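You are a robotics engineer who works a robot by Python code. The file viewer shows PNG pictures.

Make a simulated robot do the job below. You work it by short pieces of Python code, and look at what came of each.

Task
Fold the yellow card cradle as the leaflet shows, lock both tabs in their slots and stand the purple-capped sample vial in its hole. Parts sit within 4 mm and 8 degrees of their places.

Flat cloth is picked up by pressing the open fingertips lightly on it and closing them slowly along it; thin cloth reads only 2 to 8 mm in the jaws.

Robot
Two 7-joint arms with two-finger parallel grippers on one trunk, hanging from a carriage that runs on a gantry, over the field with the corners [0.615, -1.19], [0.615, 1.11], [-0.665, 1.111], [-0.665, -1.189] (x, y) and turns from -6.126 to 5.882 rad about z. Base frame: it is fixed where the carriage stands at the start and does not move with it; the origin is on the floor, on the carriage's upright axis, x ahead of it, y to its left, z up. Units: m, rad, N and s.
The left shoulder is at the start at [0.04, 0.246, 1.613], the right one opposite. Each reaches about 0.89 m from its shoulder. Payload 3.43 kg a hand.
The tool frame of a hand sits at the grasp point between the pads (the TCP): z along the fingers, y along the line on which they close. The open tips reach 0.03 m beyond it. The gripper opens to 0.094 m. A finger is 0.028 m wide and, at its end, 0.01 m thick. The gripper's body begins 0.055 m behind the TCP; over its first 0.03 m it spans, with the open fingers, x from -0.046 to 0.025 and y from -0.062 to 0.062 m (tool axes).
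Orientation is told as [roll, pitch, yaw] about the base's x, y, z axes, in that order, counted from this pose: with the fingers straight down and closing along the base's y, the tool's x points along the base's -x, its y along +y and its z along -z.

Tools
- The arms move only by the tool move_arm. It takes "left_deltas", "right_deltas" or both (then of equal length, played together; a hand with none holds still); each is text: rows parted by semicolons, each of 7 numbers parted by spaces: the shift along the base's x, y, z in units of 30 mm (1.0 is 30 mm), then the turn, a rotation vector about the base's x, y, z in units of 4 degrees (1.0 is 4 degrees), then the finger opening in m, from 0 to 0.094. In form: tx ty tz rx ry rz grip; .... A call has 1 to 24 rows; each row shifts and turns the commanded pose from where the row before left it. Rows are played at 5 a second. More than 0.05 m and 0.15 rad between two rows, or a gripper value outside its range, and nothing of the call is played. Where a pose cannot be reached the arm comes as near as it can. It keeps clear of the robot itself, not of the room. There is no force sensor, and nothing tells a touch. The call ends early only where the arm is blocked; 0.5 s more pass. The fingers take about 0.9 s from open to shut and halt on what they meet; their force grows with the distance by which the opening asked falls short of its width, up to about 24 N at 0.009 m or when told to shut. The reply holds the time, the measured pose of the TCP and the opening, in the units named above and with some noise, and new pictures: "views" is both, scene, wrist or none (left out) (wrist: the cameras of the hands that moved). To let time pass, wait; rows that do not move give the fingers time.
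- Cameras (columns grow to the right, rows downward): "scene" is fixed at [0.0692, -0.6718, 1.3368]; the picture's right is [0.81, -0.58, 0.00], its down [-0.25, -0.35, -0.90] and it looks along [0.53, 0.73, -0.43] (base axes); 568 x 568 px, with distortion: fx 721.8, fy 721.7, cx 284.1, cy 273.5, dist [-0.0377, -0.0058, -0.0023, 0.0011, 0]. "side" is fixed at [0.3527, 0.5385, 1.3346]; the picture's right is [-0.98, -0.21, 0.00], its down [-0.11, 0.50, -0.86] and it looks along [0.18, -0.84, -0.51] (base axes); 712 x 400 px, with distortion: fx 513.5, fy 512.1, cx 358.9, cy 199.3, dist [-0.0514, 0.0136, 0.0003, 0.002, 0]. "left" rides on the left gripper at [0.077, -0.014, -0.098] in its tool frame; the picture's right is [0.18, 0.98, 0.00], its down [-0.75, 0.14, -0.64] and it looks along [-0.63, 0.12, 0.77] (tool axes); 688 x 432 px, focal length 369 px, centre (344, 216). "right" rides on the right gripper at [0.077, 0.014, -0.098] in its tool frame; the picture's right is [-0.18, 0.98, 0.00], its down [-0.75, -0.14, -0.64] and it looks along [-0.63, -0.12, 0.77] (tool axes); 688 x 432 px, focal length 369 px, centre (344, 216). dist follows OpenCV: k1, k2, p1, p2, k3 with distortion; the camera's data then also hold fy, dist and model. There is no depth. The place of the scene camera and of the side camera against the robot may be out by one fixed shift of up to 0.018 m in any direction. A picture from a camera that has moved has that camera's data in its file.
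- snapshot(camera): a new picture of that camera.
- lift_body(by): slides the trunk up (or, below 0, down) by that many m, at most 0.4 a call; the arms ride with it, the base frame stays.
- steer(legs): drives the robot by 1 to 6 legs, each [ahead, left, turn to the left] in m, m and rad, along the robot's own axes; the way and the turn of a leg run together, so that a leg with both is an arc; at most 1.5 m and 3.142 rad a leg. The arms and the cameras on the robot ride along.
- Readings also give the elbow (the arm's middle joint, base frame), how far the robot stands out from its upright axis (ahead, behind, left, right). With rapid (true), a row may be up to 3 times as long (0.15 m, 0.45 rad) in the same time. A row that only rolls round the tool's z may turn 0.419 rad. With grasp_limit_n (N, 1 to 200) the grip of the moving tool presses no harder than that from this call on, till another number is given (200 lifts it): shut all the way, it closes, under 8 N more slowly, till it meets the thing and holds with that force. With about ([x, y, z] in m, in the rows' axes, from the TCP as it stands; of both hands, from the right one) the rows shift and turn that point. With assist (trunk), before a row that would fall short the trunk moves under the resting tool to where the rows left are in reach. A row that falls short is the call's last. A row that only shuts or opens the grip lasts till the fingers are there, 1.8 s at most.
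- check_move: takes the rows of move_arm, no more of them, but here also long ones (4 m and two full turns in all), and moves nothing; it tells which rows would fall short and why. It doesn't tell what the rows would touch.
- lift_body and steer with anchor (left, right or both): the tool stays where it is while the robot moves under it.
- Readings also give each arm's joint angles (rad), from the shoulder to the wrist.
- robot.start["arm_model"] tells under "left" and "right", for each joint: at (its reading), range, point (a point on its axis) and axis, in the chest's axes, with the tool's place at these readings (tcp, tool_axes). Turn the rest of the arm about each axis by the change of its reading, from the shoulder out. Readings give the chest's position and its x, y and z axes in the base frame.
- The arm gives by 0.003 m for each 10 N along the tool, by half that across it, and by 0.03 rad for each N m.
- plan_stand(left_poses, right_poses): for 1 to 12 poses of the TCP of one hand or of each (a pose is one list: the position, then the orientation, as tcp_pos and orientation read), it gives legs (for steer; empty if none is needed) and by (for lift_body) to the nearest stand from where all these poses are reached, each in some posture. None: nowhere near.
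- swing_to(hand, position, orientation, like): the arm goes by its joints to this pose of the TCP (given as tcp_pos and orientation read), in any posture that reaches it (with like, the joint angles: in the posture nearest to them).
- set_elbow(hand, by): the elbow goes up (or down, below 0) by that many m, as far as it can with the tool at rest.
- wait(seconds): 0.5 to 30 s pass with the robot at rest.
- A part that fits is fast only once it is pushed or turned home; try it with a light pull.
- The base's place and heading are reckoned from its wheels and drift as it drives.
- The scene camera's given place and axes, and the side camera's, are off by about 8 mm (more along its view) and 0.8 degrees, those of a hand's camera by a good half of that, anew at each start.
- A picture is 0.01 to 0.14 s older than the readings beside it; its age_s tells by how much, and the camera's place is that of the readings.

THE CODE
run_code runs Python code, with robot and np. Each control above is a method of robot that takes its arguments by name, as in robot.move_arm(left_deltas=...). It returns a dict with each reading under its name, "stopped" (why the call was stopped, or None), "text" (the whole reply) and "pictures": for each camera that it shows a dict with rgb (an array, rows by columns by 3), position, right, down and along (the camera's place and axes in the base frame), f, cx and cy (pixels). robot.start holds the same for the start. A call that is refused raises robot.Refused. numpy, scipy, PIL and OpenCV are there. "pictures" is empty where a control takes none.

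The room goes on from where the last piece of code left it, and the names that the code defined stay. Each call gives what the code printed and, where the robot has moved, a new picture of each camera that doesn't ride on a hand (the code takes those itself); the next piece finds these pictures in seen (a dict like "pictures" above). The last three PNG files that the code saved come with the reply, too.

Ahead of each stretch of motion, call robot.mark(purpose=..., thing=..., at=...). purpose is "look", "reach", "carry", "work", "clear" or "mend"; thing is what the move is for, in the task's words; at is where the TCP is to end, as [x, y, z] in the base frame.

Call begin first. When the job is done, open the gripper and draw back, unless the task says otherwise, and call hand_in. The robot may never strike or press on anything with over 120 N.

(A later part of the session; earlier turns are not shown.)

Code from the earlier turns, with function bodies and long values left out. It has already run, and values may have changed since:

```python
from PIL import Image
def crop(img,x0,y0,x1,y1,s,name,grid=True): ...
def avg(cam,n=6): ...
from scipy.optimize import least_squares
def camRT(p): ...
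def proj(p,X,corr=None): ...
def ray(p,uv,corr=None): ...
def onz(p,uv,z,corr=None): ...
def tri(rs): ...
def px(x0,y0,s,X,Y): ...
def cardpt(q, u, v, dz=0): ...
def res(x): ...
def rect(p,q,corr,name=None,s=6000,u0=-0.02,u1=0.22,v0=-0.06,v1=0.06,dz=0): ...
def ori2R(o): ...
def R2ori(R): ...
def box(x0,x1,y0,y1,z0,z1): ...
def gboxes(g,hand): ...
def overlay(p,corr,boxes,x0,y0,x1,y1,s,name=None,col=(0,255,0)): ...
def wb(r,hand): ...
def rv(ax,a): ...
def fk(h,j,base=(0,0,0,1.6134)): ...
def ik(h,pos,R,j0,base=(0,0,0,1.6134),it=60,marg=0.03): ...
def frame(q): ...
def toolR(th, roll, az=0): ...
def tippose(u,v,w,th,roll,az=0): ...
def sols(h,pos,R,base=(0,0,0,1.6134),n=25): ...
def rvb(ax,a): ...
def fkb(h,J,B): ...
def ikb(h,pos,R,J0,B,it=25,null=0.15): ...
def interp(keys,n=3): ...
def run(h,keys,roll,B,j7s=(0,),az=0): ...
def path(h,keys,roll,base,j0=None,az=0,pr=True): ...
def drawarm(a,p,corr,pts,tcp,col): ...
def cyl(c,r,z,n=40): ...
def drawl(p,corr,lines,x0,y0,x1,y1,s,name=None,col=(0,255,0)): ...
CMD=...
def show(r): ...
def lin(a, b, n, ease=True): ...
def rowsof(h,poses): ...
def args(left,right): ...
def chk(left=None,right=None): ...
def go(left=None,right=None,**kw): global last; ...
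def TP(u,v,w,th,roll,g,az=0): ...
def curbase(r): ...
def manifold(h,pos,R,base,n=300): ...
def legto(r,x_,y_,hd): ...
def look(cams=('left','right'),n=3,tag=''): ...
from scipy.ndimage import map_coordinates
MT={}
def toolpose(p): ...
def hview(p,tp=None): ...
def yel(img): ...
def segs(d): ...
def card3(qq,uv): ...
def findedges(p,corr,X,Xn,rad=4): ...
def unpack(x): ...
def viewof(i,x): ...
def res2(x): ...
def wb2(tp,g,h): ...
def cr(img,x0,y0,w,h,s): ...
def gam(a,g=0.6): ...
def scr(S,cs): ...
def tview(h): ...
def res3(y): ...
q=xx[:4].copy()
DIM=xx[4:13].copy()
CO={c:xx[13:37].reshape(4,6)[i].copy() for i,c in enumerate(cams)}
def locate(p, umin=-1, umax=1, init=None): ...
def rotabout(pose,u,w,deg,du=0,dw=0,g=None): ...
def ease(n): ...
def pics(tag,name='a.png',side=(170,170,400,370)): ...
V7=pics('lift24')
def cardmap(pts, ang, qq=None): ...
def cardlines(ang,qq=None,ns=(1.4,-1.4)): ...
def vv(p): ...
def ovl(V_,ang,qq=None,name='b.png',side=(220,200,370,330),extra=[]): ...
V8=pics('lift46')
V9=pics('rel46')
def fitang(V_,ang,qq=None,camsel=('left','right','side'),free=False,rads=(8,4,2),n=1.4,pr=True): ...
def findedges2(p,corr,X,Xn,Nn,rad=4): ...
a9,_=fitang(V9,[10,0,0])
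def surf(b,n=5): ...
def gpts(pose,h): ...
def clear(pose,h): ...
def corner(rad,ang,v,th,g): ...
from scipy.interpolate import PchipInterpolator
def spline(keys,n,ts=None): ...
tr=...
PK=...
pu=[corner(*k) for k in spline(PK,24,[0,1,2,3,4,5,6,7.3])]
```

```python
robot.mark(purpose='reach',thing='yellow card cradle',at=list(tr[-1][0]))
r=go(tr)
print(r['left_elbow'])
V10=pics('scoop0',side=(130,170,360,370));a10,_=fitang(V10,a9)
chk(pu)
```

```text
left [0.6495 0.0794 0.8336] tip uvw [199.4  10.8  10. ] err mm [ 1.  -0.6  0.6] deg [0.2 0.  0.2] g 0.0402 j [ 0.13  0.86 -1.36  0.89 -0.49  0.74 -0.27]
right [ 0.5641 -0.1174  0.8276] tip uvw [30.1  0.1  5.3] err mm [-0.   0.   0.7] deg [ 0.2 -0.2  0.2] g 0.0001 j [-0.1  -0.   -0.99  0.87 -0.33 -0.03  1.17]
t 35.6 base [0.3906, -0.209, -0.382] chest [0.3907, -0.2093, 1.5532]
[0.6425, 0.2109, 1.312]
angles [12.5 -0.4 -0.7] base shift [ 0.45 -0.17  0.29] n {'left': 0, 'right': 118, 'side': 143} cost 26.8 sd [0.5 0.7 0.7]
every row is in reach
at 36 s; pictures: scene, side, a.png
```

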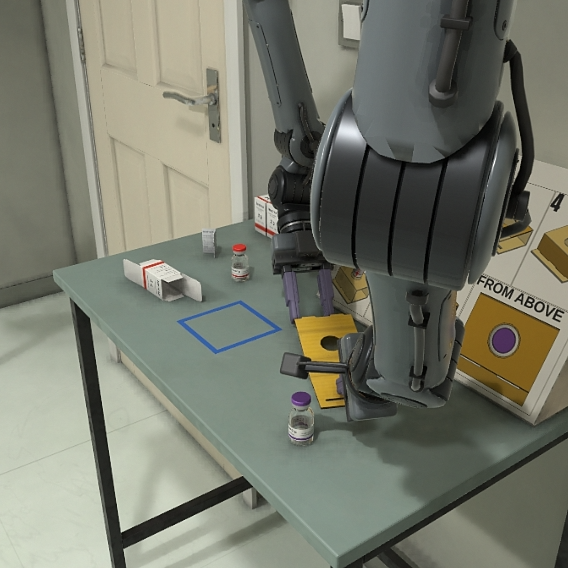

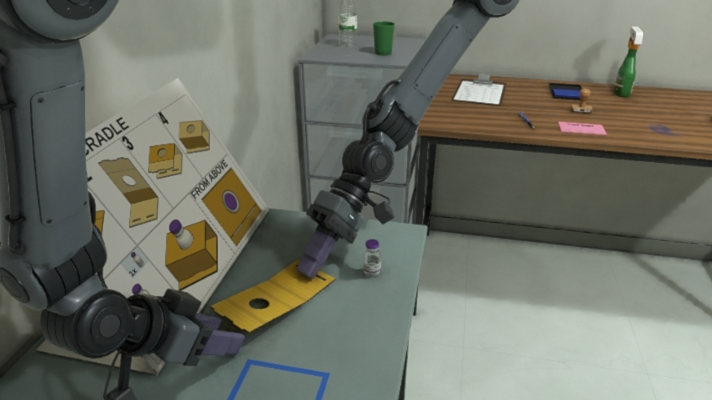

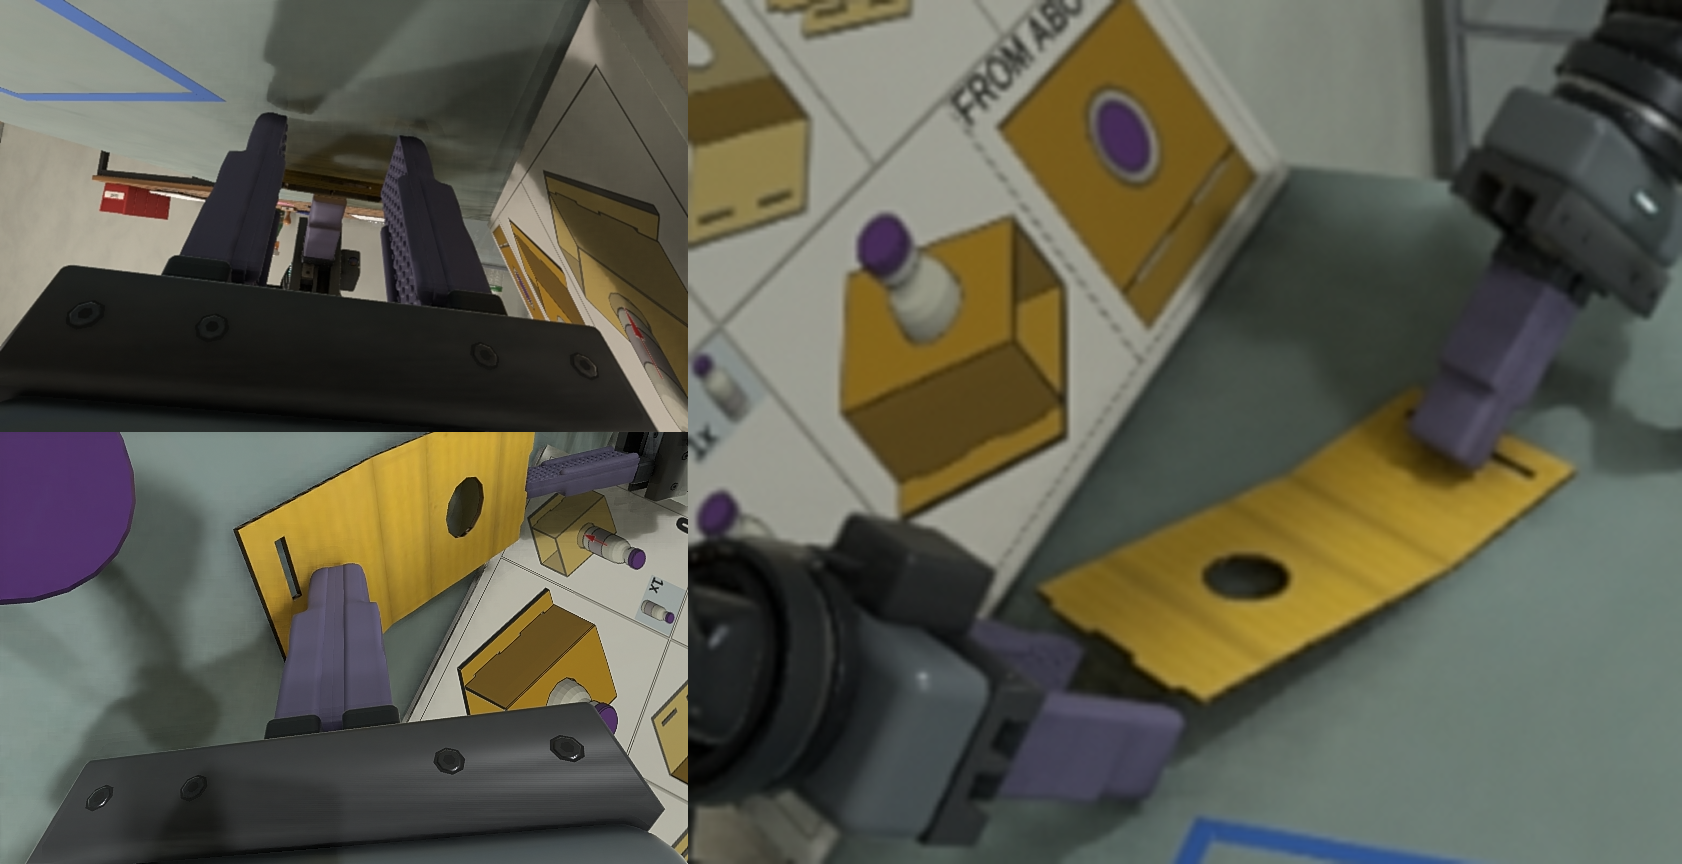

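```python
PK=[(122.5,9.8,12,-47,.04),(117,9.6,12,-47,.04),(108,11.2,12,-47,.04),(97,21,11,-48,.04),(84,37,9,-50,.04)]
pu=[corner(*k) for k in spline(PK,12,[0,0.6,1.3,2.2,3.3])]
print([clear(p,'left')[0] for p in pu])
robot.mark(purpose='work',thing='yellow card cradle',at=list(pu[-1][0]))
r=go(pu)
V11=pics('scoop1',side=(130,170,360,370));a11,_=fitang(V11,[32,12,3]);ovl(V11,a11,name='b.png')
```

```text
[np.float64(1.0), np.float64(1.0), np.float64(1.0), np.float64(1.0), np.float64(3.0), np.float64(6.0), np.float64(11.0), np.float64(16.0), np.float64(20.0), np.float64(24.0), np.float64(27.0), np.float64(31.0)]
left [0.6303 0.0353 0.8644] tip uvw [150.4   8.5  41.9] err mm [2.8 4.5 3.2] deg [ 0.2 -0.2 -0.1] g 0.04 j [ 0.07  0.94 -1.28  1.15 -0.48  0.62 -0.22]
right [ 0.5646 -0.1164  0.8288] tip uvw [31.3  0.1  6.6] err mm [0.5 1.  1.9] deg [ 0.3 -0.2  0.1] g 0.0001 j [-0.1   0.   -0.99  0.87 -0.32 -0.03  1.17]
t 38.4 base [0.3906, -0.209, -0.382] chest [0.3906, -0.2095, 1.5538]
angles [28.5 14.2 -1.8] base shift [ 0.43 -0.25 -0.72] n {'left': 40, 'right': 119, 'side': 56} cost 36.6 sd [0.5 0.7 0.7]
at 38 s; pictures: scene, side, a.png
```

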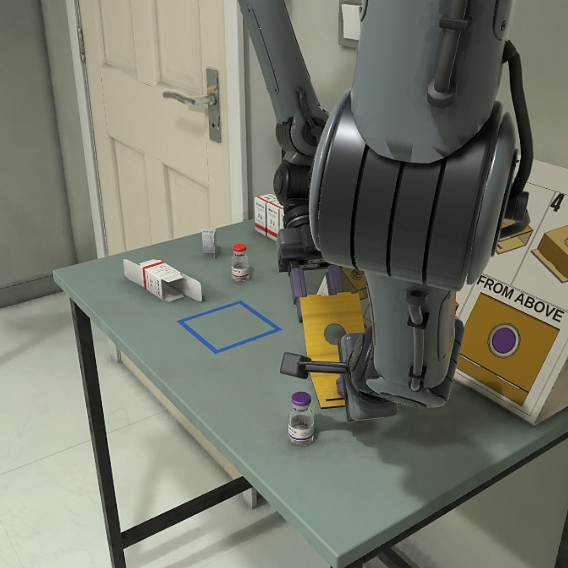

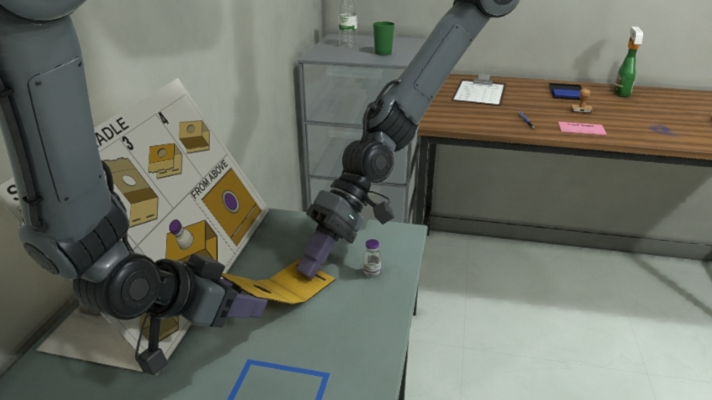

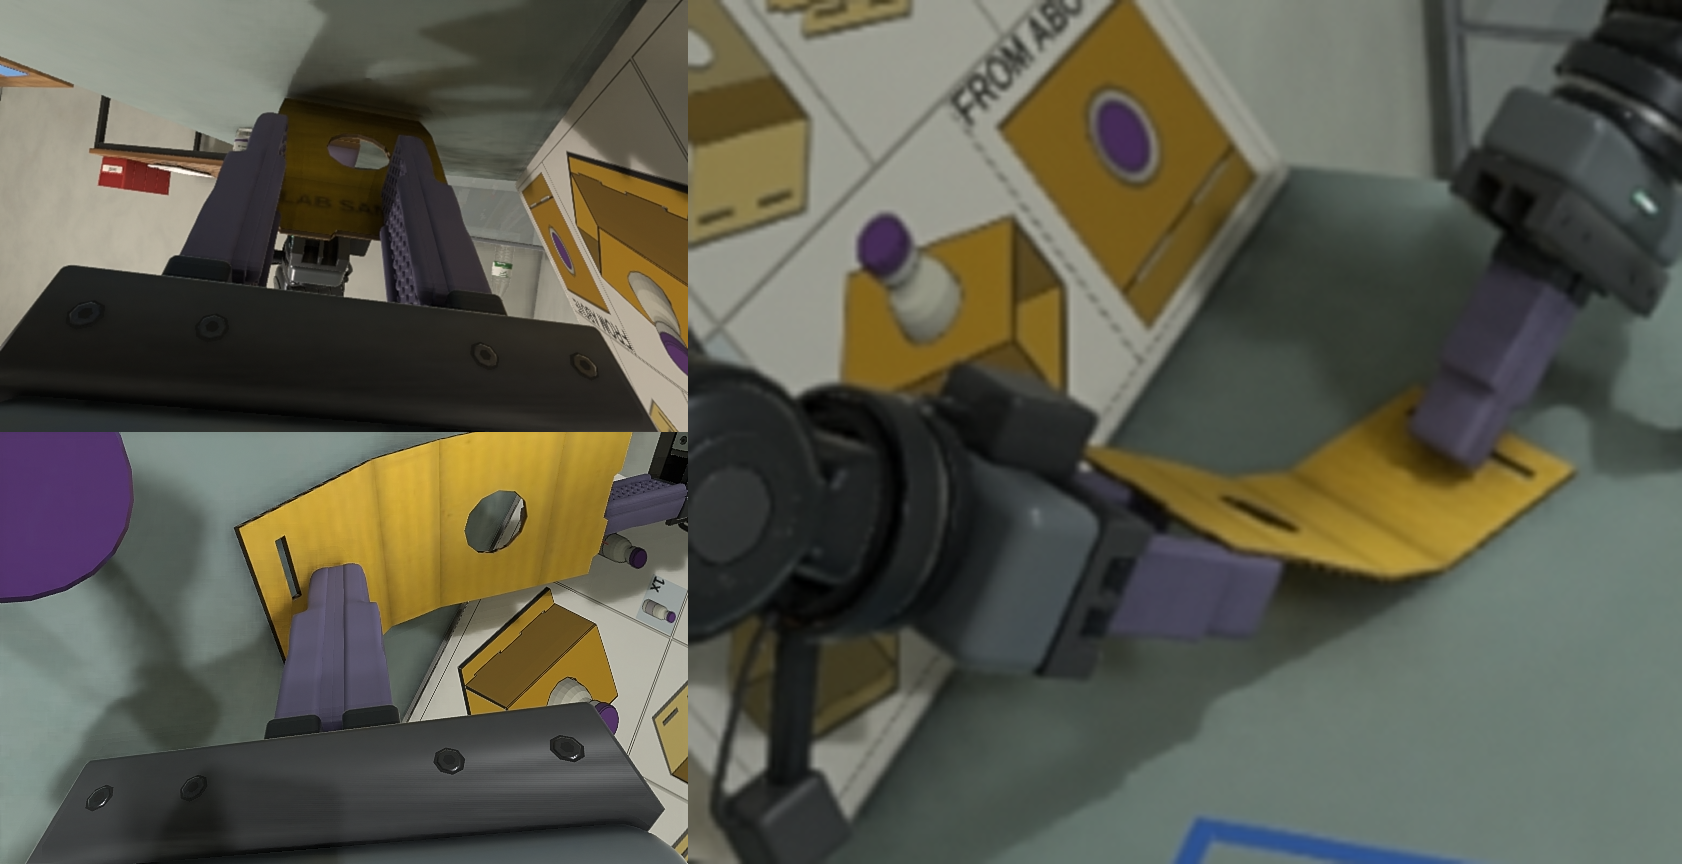

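```python
print(r['text'][-300:])
r=robot.wait(seconds=0.5);last=r;show(r)
V12=pics('scoop1b',side=(130,170,360,370));a12,_=fitang(V12,a11)
print(np.abs(V12['left']['rgb'].astype(int)-V11['left']['rgb']).mean())
Image.fromarray(gam(cr(V12['left']['rgb'],220,70,260,200,5),0.5)).save('b.png')
```

```text
bout the tool's z of: [3.665, -4.014]
trunk travel left (down, up): [-0.706, 0.075]
robot x, y, heading: [0.3906, -0.209, -0.382]
stands out: [0.274, 0.094, 0.576, 0.315]
chest position: [0.3906, -0.2095, 1.5538]
chest axes: [[0.9269, -0.3752, 0.0], [0.3752, 0.9269, 0.0008], [-0.0003, -0.0008, 1.0]]
left [0.6303 0.035  0.8647] tip uvw [150.1   8.4  42.2] err mm [2.8 4.2 3.5] deg [ 0.2 -0.2 -0.1] g 0.04 j [ 0.07  0.94 -1.28  1.15 -0.48  0.62 -0.22]
right [ 0.5646 -0.1164  0.8288] tip uvw [31.3  0.   6.6] err mm [0.5 1.  1.9] deg [ 0.3 -0.2 -0. ] g 0.0001 j [-0.1   0.   -0.99  0.87 -0.32 -0.03  1.17]
t 38.9 base [0.3906, -0.209, -0.382] chest [0.3906, -0.2097, 1.5538]
angles [28.8 14.3 -2.3] base shift [ 0.43 -0.25 -0.79] n {'left': 40, 'right': 119, 'side': 56} cost 39.0 sd [0.5 0.7 0.7]
3.5929694229112834
at 39 s; pictures: scene, side, a.png, b.png
```

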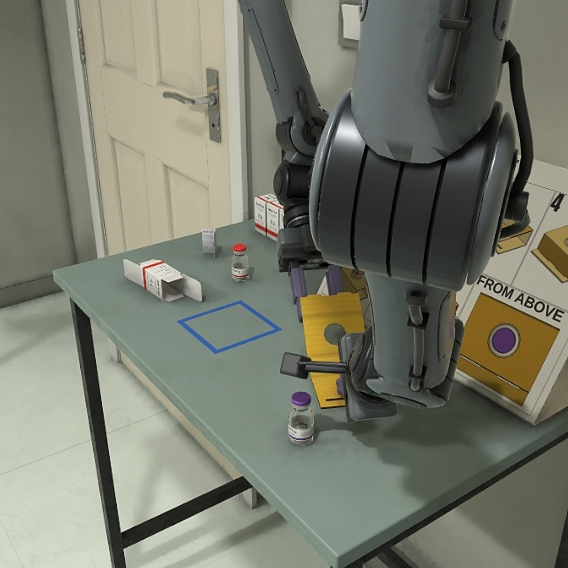

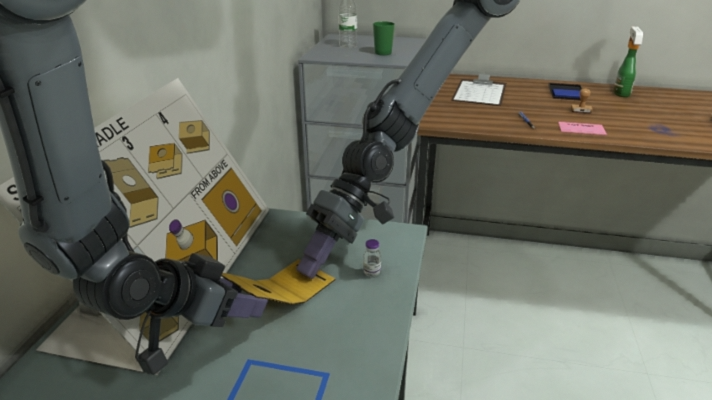

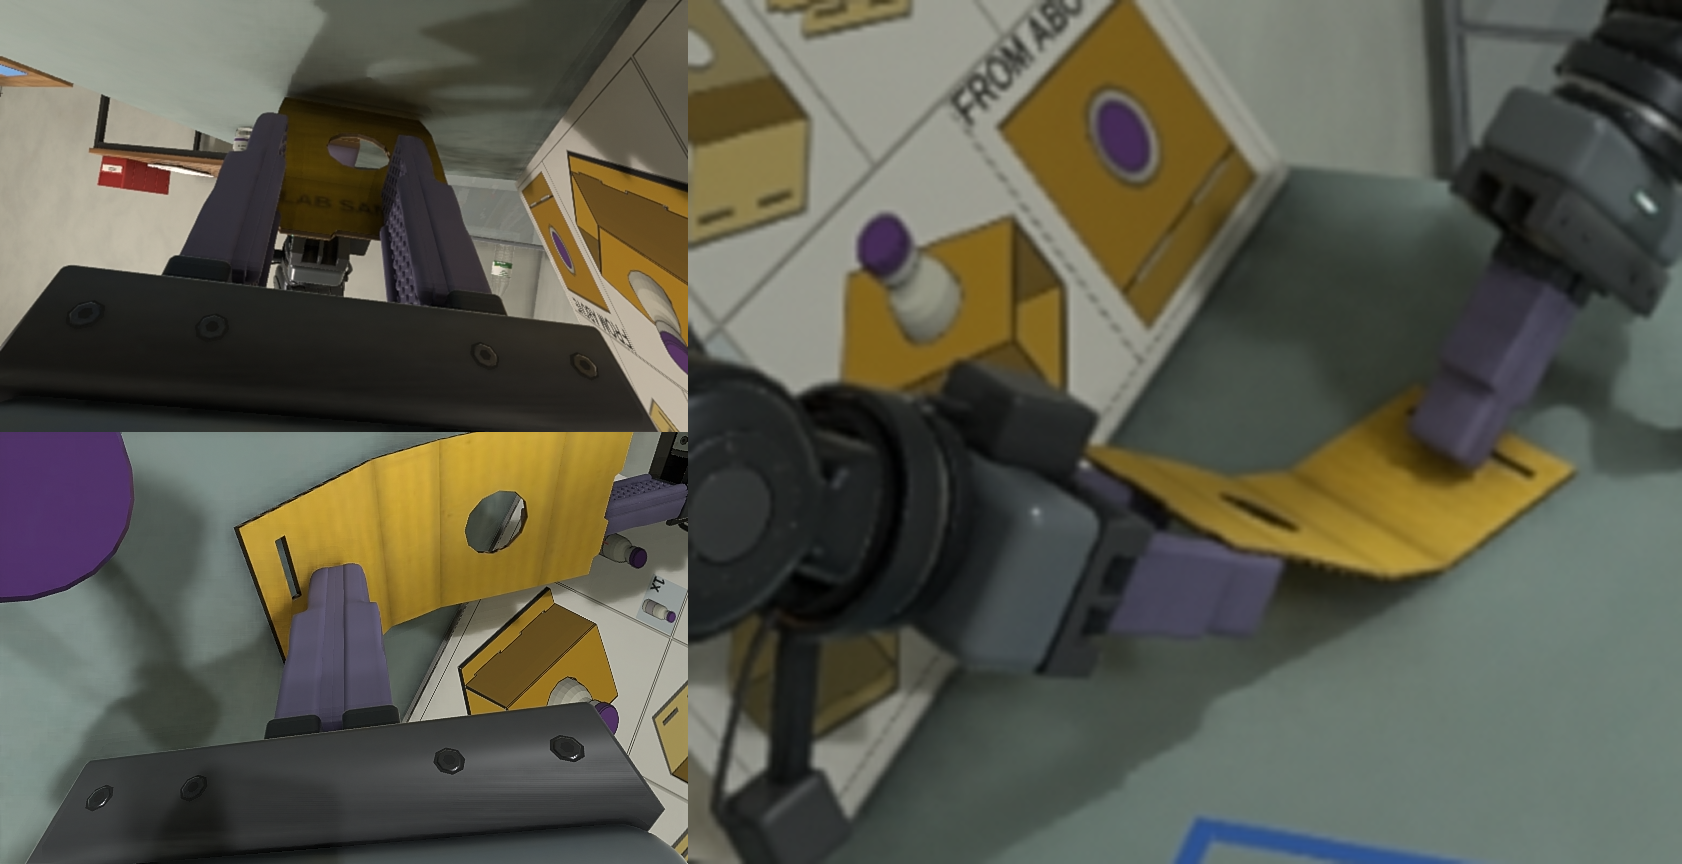

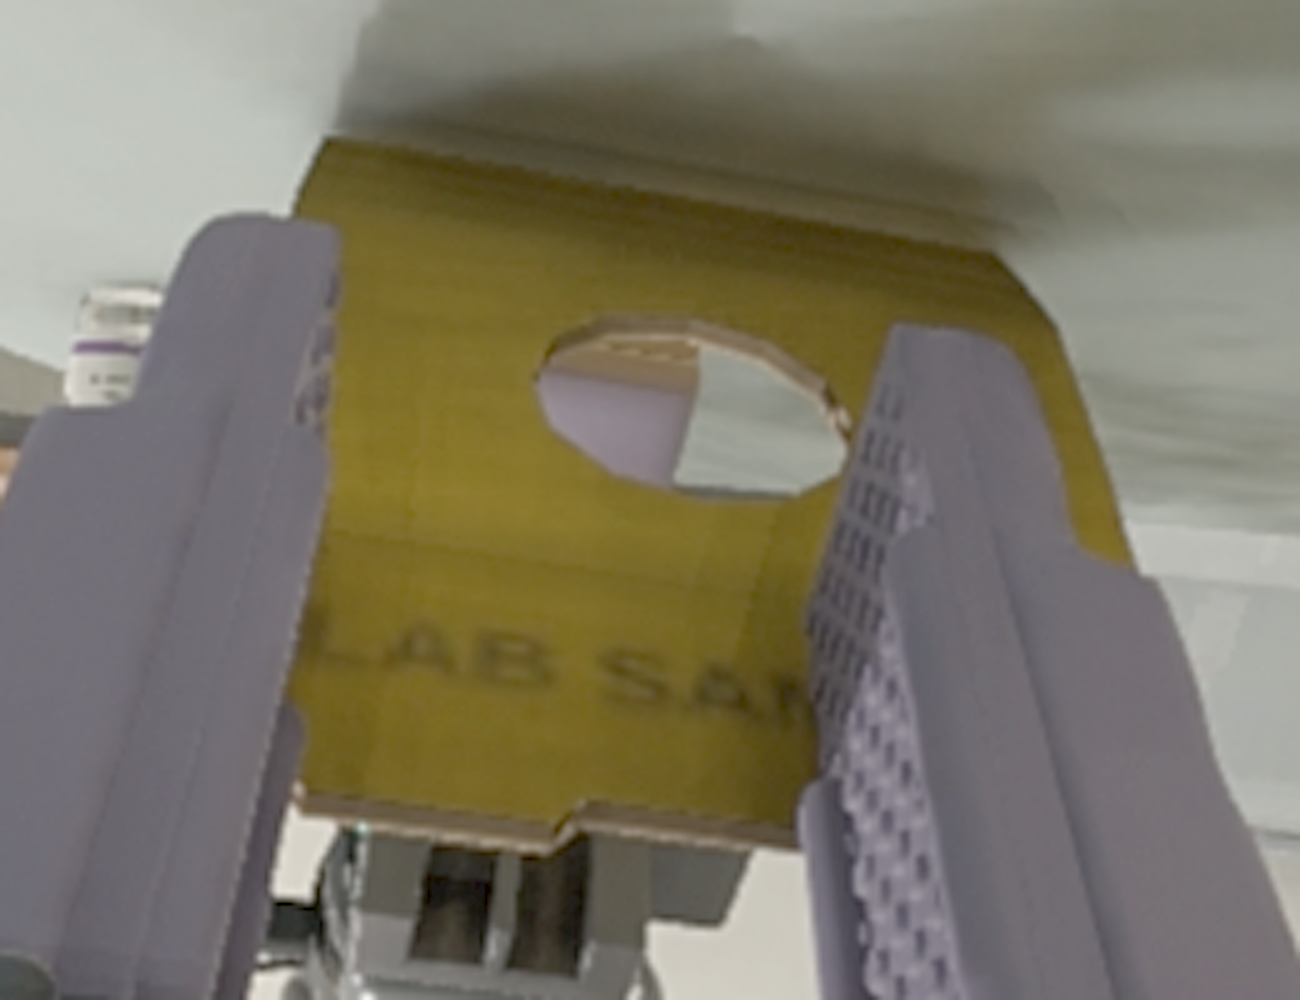

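```python
PK=[(84,37,9,-50,.04),(90.5,40,8,-50,.04),(91.5,52,7.5,-51,.04),(91.3,75,7,-51,.04),(91,100,7,-50,.04),(90.7,120,7,-47,.04),(90.5,127,7,-46,.04)]
pu=[corner(*k) for k in spline(PK,22,[0,.7,1.6,3,4.5,5.9,6.8])]
c=chk(pu)
if 'every row' in c['text']:
    robot.mark(purpose='work',thing='yellow card cradle',at=list(pu[-1][0]))
    r=go(pu)
    V13=pics('over1',side=(170,170,400,370));a13,_=fitang(V13,[116,17,1]);ovl(V13,a13,name='b.png')
```

```text
every row is in reach
left [ 0.576  -0.0797  0.8858] tip uvw [24.6  6.2 61.8] err mm [ 1.  -0.   0.7] deg [ 0.3  0.  -0.2] g 0.0403 j [ 0.01  0.92 -1.26  1.52 -0.38  0.19 -0.08]
right [ 0.5631 -0.1189  0.8286] tip uvw [28.4  0.3  6.4] err mm [-1.  -1.5  1.7] deg [ 0.3 -0.2  0.1] g 0.0001 j [-0.1   0.   -0.99  0.88 -0.33 -0.03  1.17]
t 43.7 base [0.3906, -0.209, -0.382] chest [0.3892, -0.2103, 1.5518]
angles [124.5   4.2  -3.1] base shift [ 0.23 -0.7  -0.13] n {'left': 65, 'right': 87, 'side': 75} cost 88.0 sd [0.7 0.8 0.4]
at 44 s; pictures: scene, side, a.png
```

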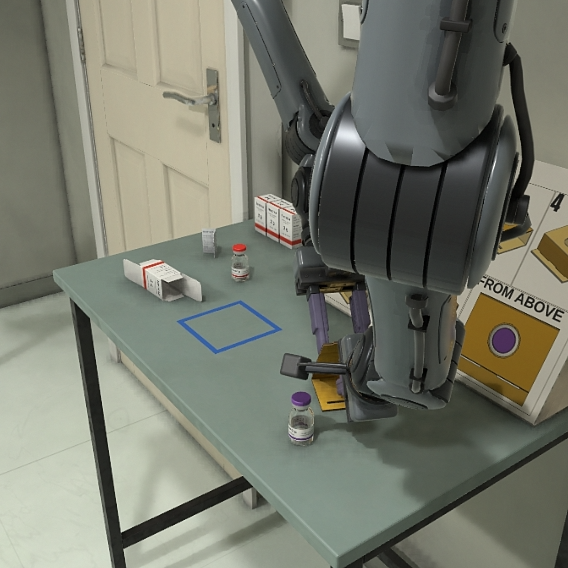

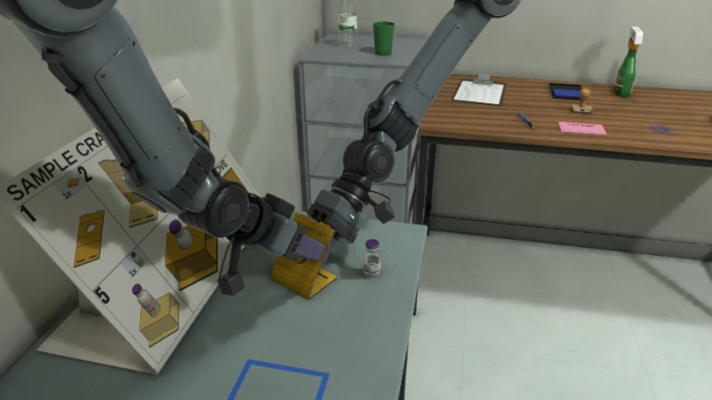

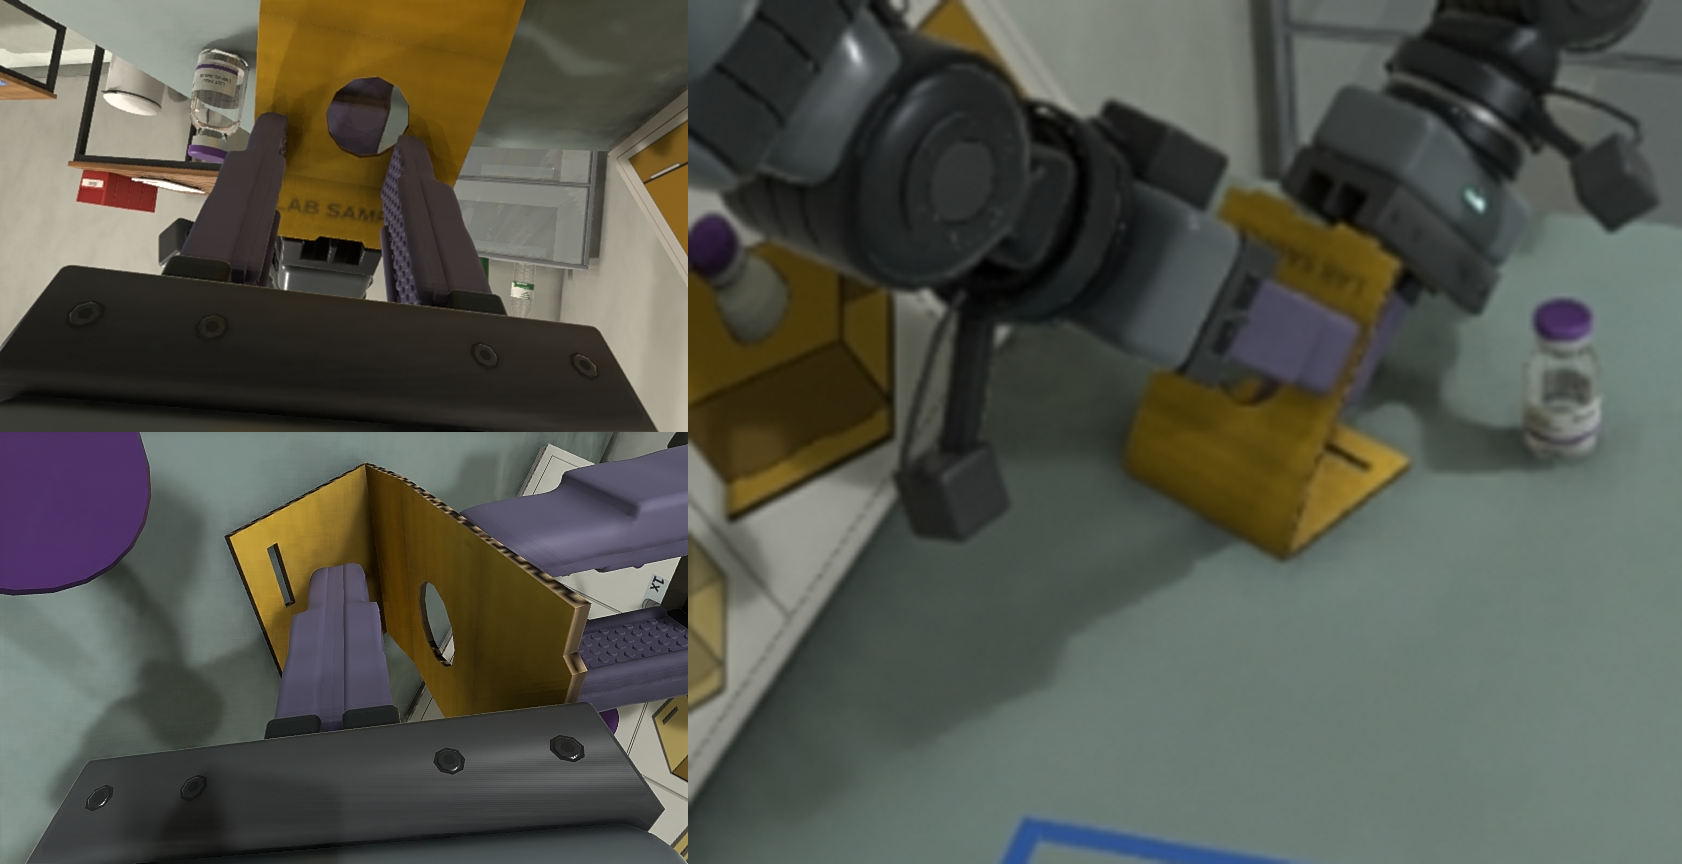

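```python
U,V,W,O=frame(q)
qq=q.copy();qq[:2]+=-0.005*U[:2]-0.002*V[:2]
a13,q13=fitang(V13,[116,14,1],qq,free=True,rads=(10,6,3,2));d=q13-q;print('shift uv',d[:2]@U[:2]*1000,d[:2]@V[:2]*1000,np.degrees(d[2]))
ovl(V13,a13,q13,name='b.png')
```

```text
angles [118.1  11.1  -4. ] base shift [-0.47 -0.7  -0.12] n {'left': 65, 'right': 117, 'side': 84} cost 38.8 sd [0.3 0.5 0.5]
shift uv -5.8377024104736455 -1.8860501683819877 -0.07098596319476247
at 44 s; pictures: none, as the robot has not moved
```

```python
q_old=q.copy();q=q13.copy()
def uvw(X): U,V,W,O=frame(q);d=np.array(X)-O;return 1000*np.array([d@U,d@V,d@W])
def tipof(pose): return uvw(pose[0]+0.03*pose[1][:,2])
print(tipof(CMD['left']),tipof(CMD['right']))
t=tipof(CMD['left']);c0=np.array([t[0],t[2]])-13.5*np.array([np.cos(np.radians(-46)),np.sin(np.radians(-46))])-[69.2,-1.4];print(np.hypot(*c0),np.degrees(np.arctan2(c0[1],c0[0])))
PK=[(np.hypot(*c0),np.degrees(np.arctan2(c0[1],c0[0])),t[1],-46,.04),(89,110,8.5,-50,.04),(88,92,8,-55,.04),(80,79,5,-60,.04)]
pu=[corner(*k) for k in spline(PK,10)]
robot.mark(purpose='clear',thing='yellow card cradle',at=list(pu[-1][0]))
r=go(pu)
def ovl(V_,ang,qq=None,name='b.png',side=(240,200,360,320),extra=[],rc=(180,0,620,300),lc=None):
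    L=cardlines(ang,qq)+extra
    a=drawl(vv(V_['right']),CO['right'],L,*rc,3);b=drawl(V_['side'],CO['side'],L,*side,5)
    H=max(a.shape[0],b.shape[0]);pad=lambda z:np.pad(z,((0,H-z.shape[0]),(0,0),(0,0)))
    Image.fromarray(np.hstack([pad(a),pad(b)])).save(name)
V14=pics('rel1');a14,q14=fitang(V14,[92,0,0],q,free=True,rads=(10,6,3,2));ovl(V14,a14,q14)
```

```text
[29.9403  8.9232 61.1654] [35.8353  1.9304  4.5   ]
87.11779114165931 123.93809606316404
left [ 0.609  -0.024   0.8841] tip uvw [90.5  3.4 66.1] err mm [ 1.2 -1.4  0.6] deg [-0.   0.2 -0. ] g 0.0403 j [ 0.09  0.89 -1.3   1.19 -0.48  0.72 -0.19]
right [ 0.5632 -0.1185  0.8286] tip uvw [34.5  2.3  6.3] err mm [-0.9 -1.1  1.7] deg [ 0.1 -0.2  0. ] g 0.0001 j [-0.1   0.   -0.99  0.88 -0.33 -0.03  1.17]
t 45.9 base [0.3906, -0.209, -0.382] chest [0.3892, -0.2104, 1.5517]
angles [80.6  2.   0.9] base shift [0.38 0.76 0.28] n {'left': 66, 'right': 117, 'side': 69} cost 23.1 sd [0.5 0.8 1.1]
at 46 s; pictures: scene, side, a.png, b.png
```

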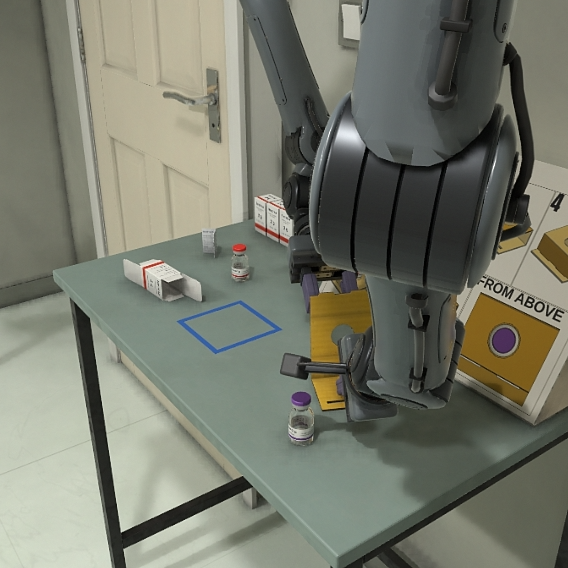

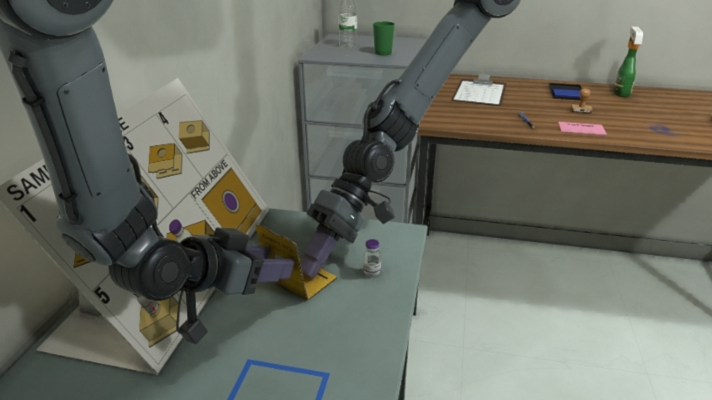

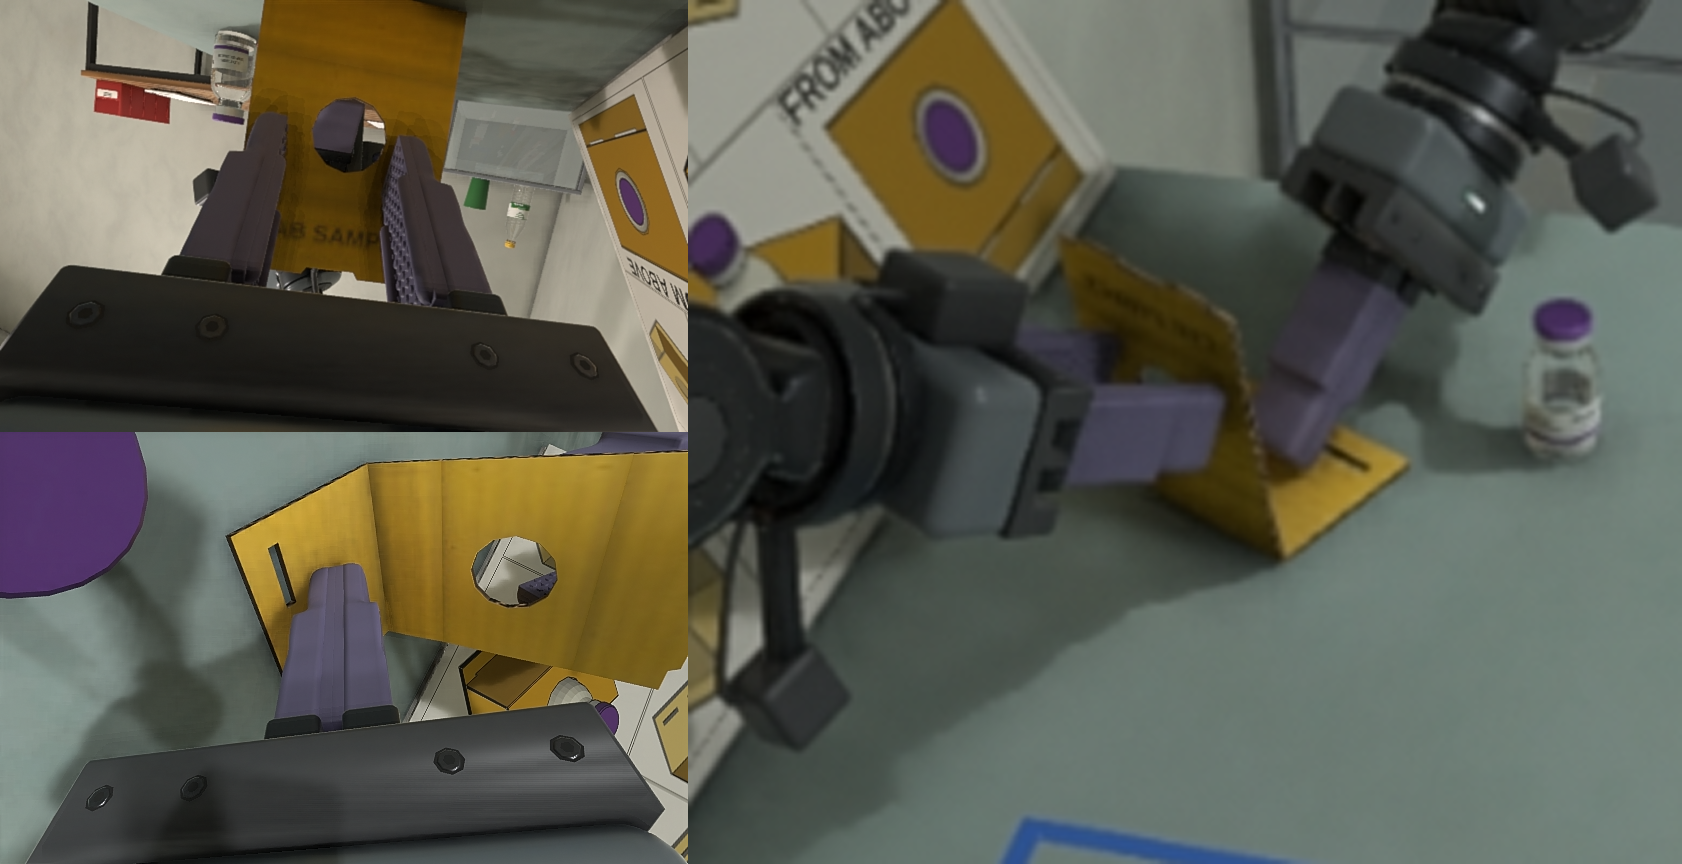

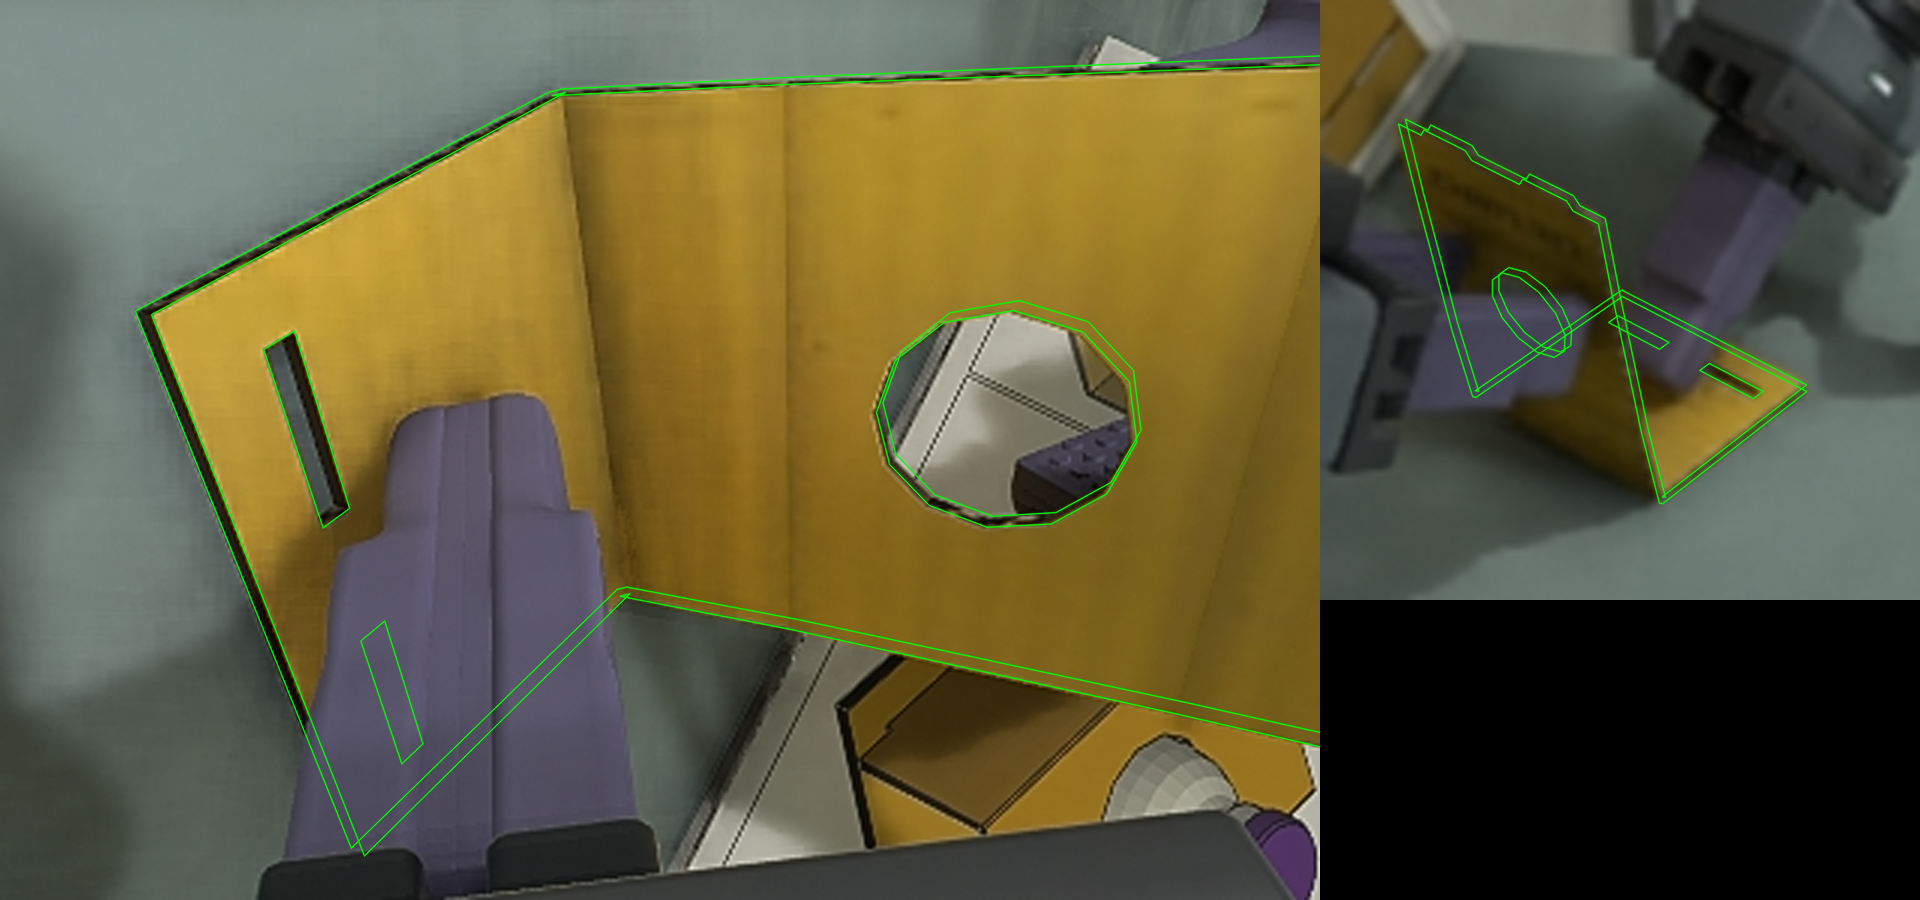

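```python
q=q14.copy()
tl=toolpose(V14['left']);print('left seen',tipof((tl[0],tl[1])),'cmd',tipof(CMD['left']))
BL=tipof((tl[0],tl[1]))-tipof(CMD['left']);print(BL)
def grip_top(h1,h2,s,rel,d,g,v=0,dw=0,du=0):
    # left hand on the top panel's edges: s from the second crease, rel = panel angle - lean, d = tip depth past the panel
    a1,a2=np.radians(h1),np.radians(h1+h2);th=h1+h2-rel;t=np.radians(th)
    p=np.array([69.2,-1.4])+31.4*np.array([np.cos(a1),np.sin(a1)])+s*np.array([np.cos(a2),np.sin(a2)])+d*np.array([np.sin(t),-np.cos(t)])
    return TP(p[0]+du,v,p[1]+dw,th,0,g)
pre=grip_top(80.6,2,36,151,-12,0.094,v=1.0);gr=grip_top(80.6,2,36,151,11,0.094,v=1.0)
l=lin(CMD['left'],pre,4)+[pre]+lin(pre,gr,5)
for p in l[::2]+[gr]: print(np.round(tipof(p),1),clear(p,'left'))
c=chk(l)
if 'every row' in c['text']:
    robot.mark(purpose='reach',thing='yellow card cradle',at=list(gr[0]))
    r=go(l)
    V15=pics('g3pre');a15,q15=fitang(V15,a14,q,free=True,rads=(10,6,3,2));tl=toolpose(V15['left']);print('left seen',tipof(tl))
```

```text
left seen [89.8708  4.1721 66.4174] cmd [90.3767  4.751  65.4388]
[-0.5058 -0.5788  0.9786]
[90.3  4.  66.3] [ 57.  43.  45. 117. 124.]
[90.1  1.7 68.8] [ 59.  30.  33. 105. 122.]
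[90.1  1.  69.7] [ 59.  26.  30. 101. 122.]
[82.2  1.  66.5] [ 56.  23.  31. 103. 114.]
[71.9  1.  62.5] [ 52.  19.  33. 107. 103.]
[68.7  1.  61.2] [ 51.  18.  34. 108. 100.]
every row is in reach
left [ 0.6043 -0.0412  0.8759] tip uvw [70.3 -0.4 61.8] err mm [1.9 0.7 0.5] deg [-0.  0.  0.] g 0.0938 j [ 0.14  0.77 -1.38  0.99 -0.52  0.94 -0.25]
right [ 0.5633 -0.1184  0.8286] tip uvw [33.8  2.1  6.3] err mm [-0.8 -1.   1.7] deg [ 0.1 -0.2  0. ] g 0.0001 j [-0.1   0.   -0.99  0.88 -0.33 -0.03  1.17]
t 48.5 base [0.3906, -0.209, -0.382] chest [0.3892, -0.2102, 1.5518]
angles [77.6  2.7 -0.1] base shift [ 0.14  0.11 -0.09] n {'left': 87, 'right': 122, 'side': 82} cost 30.5 sd [0.5 0.7 0.8]
left seen [69.3232 -0.0465 62.0493]
at 48 s; pictures: scene, side, a.png
```

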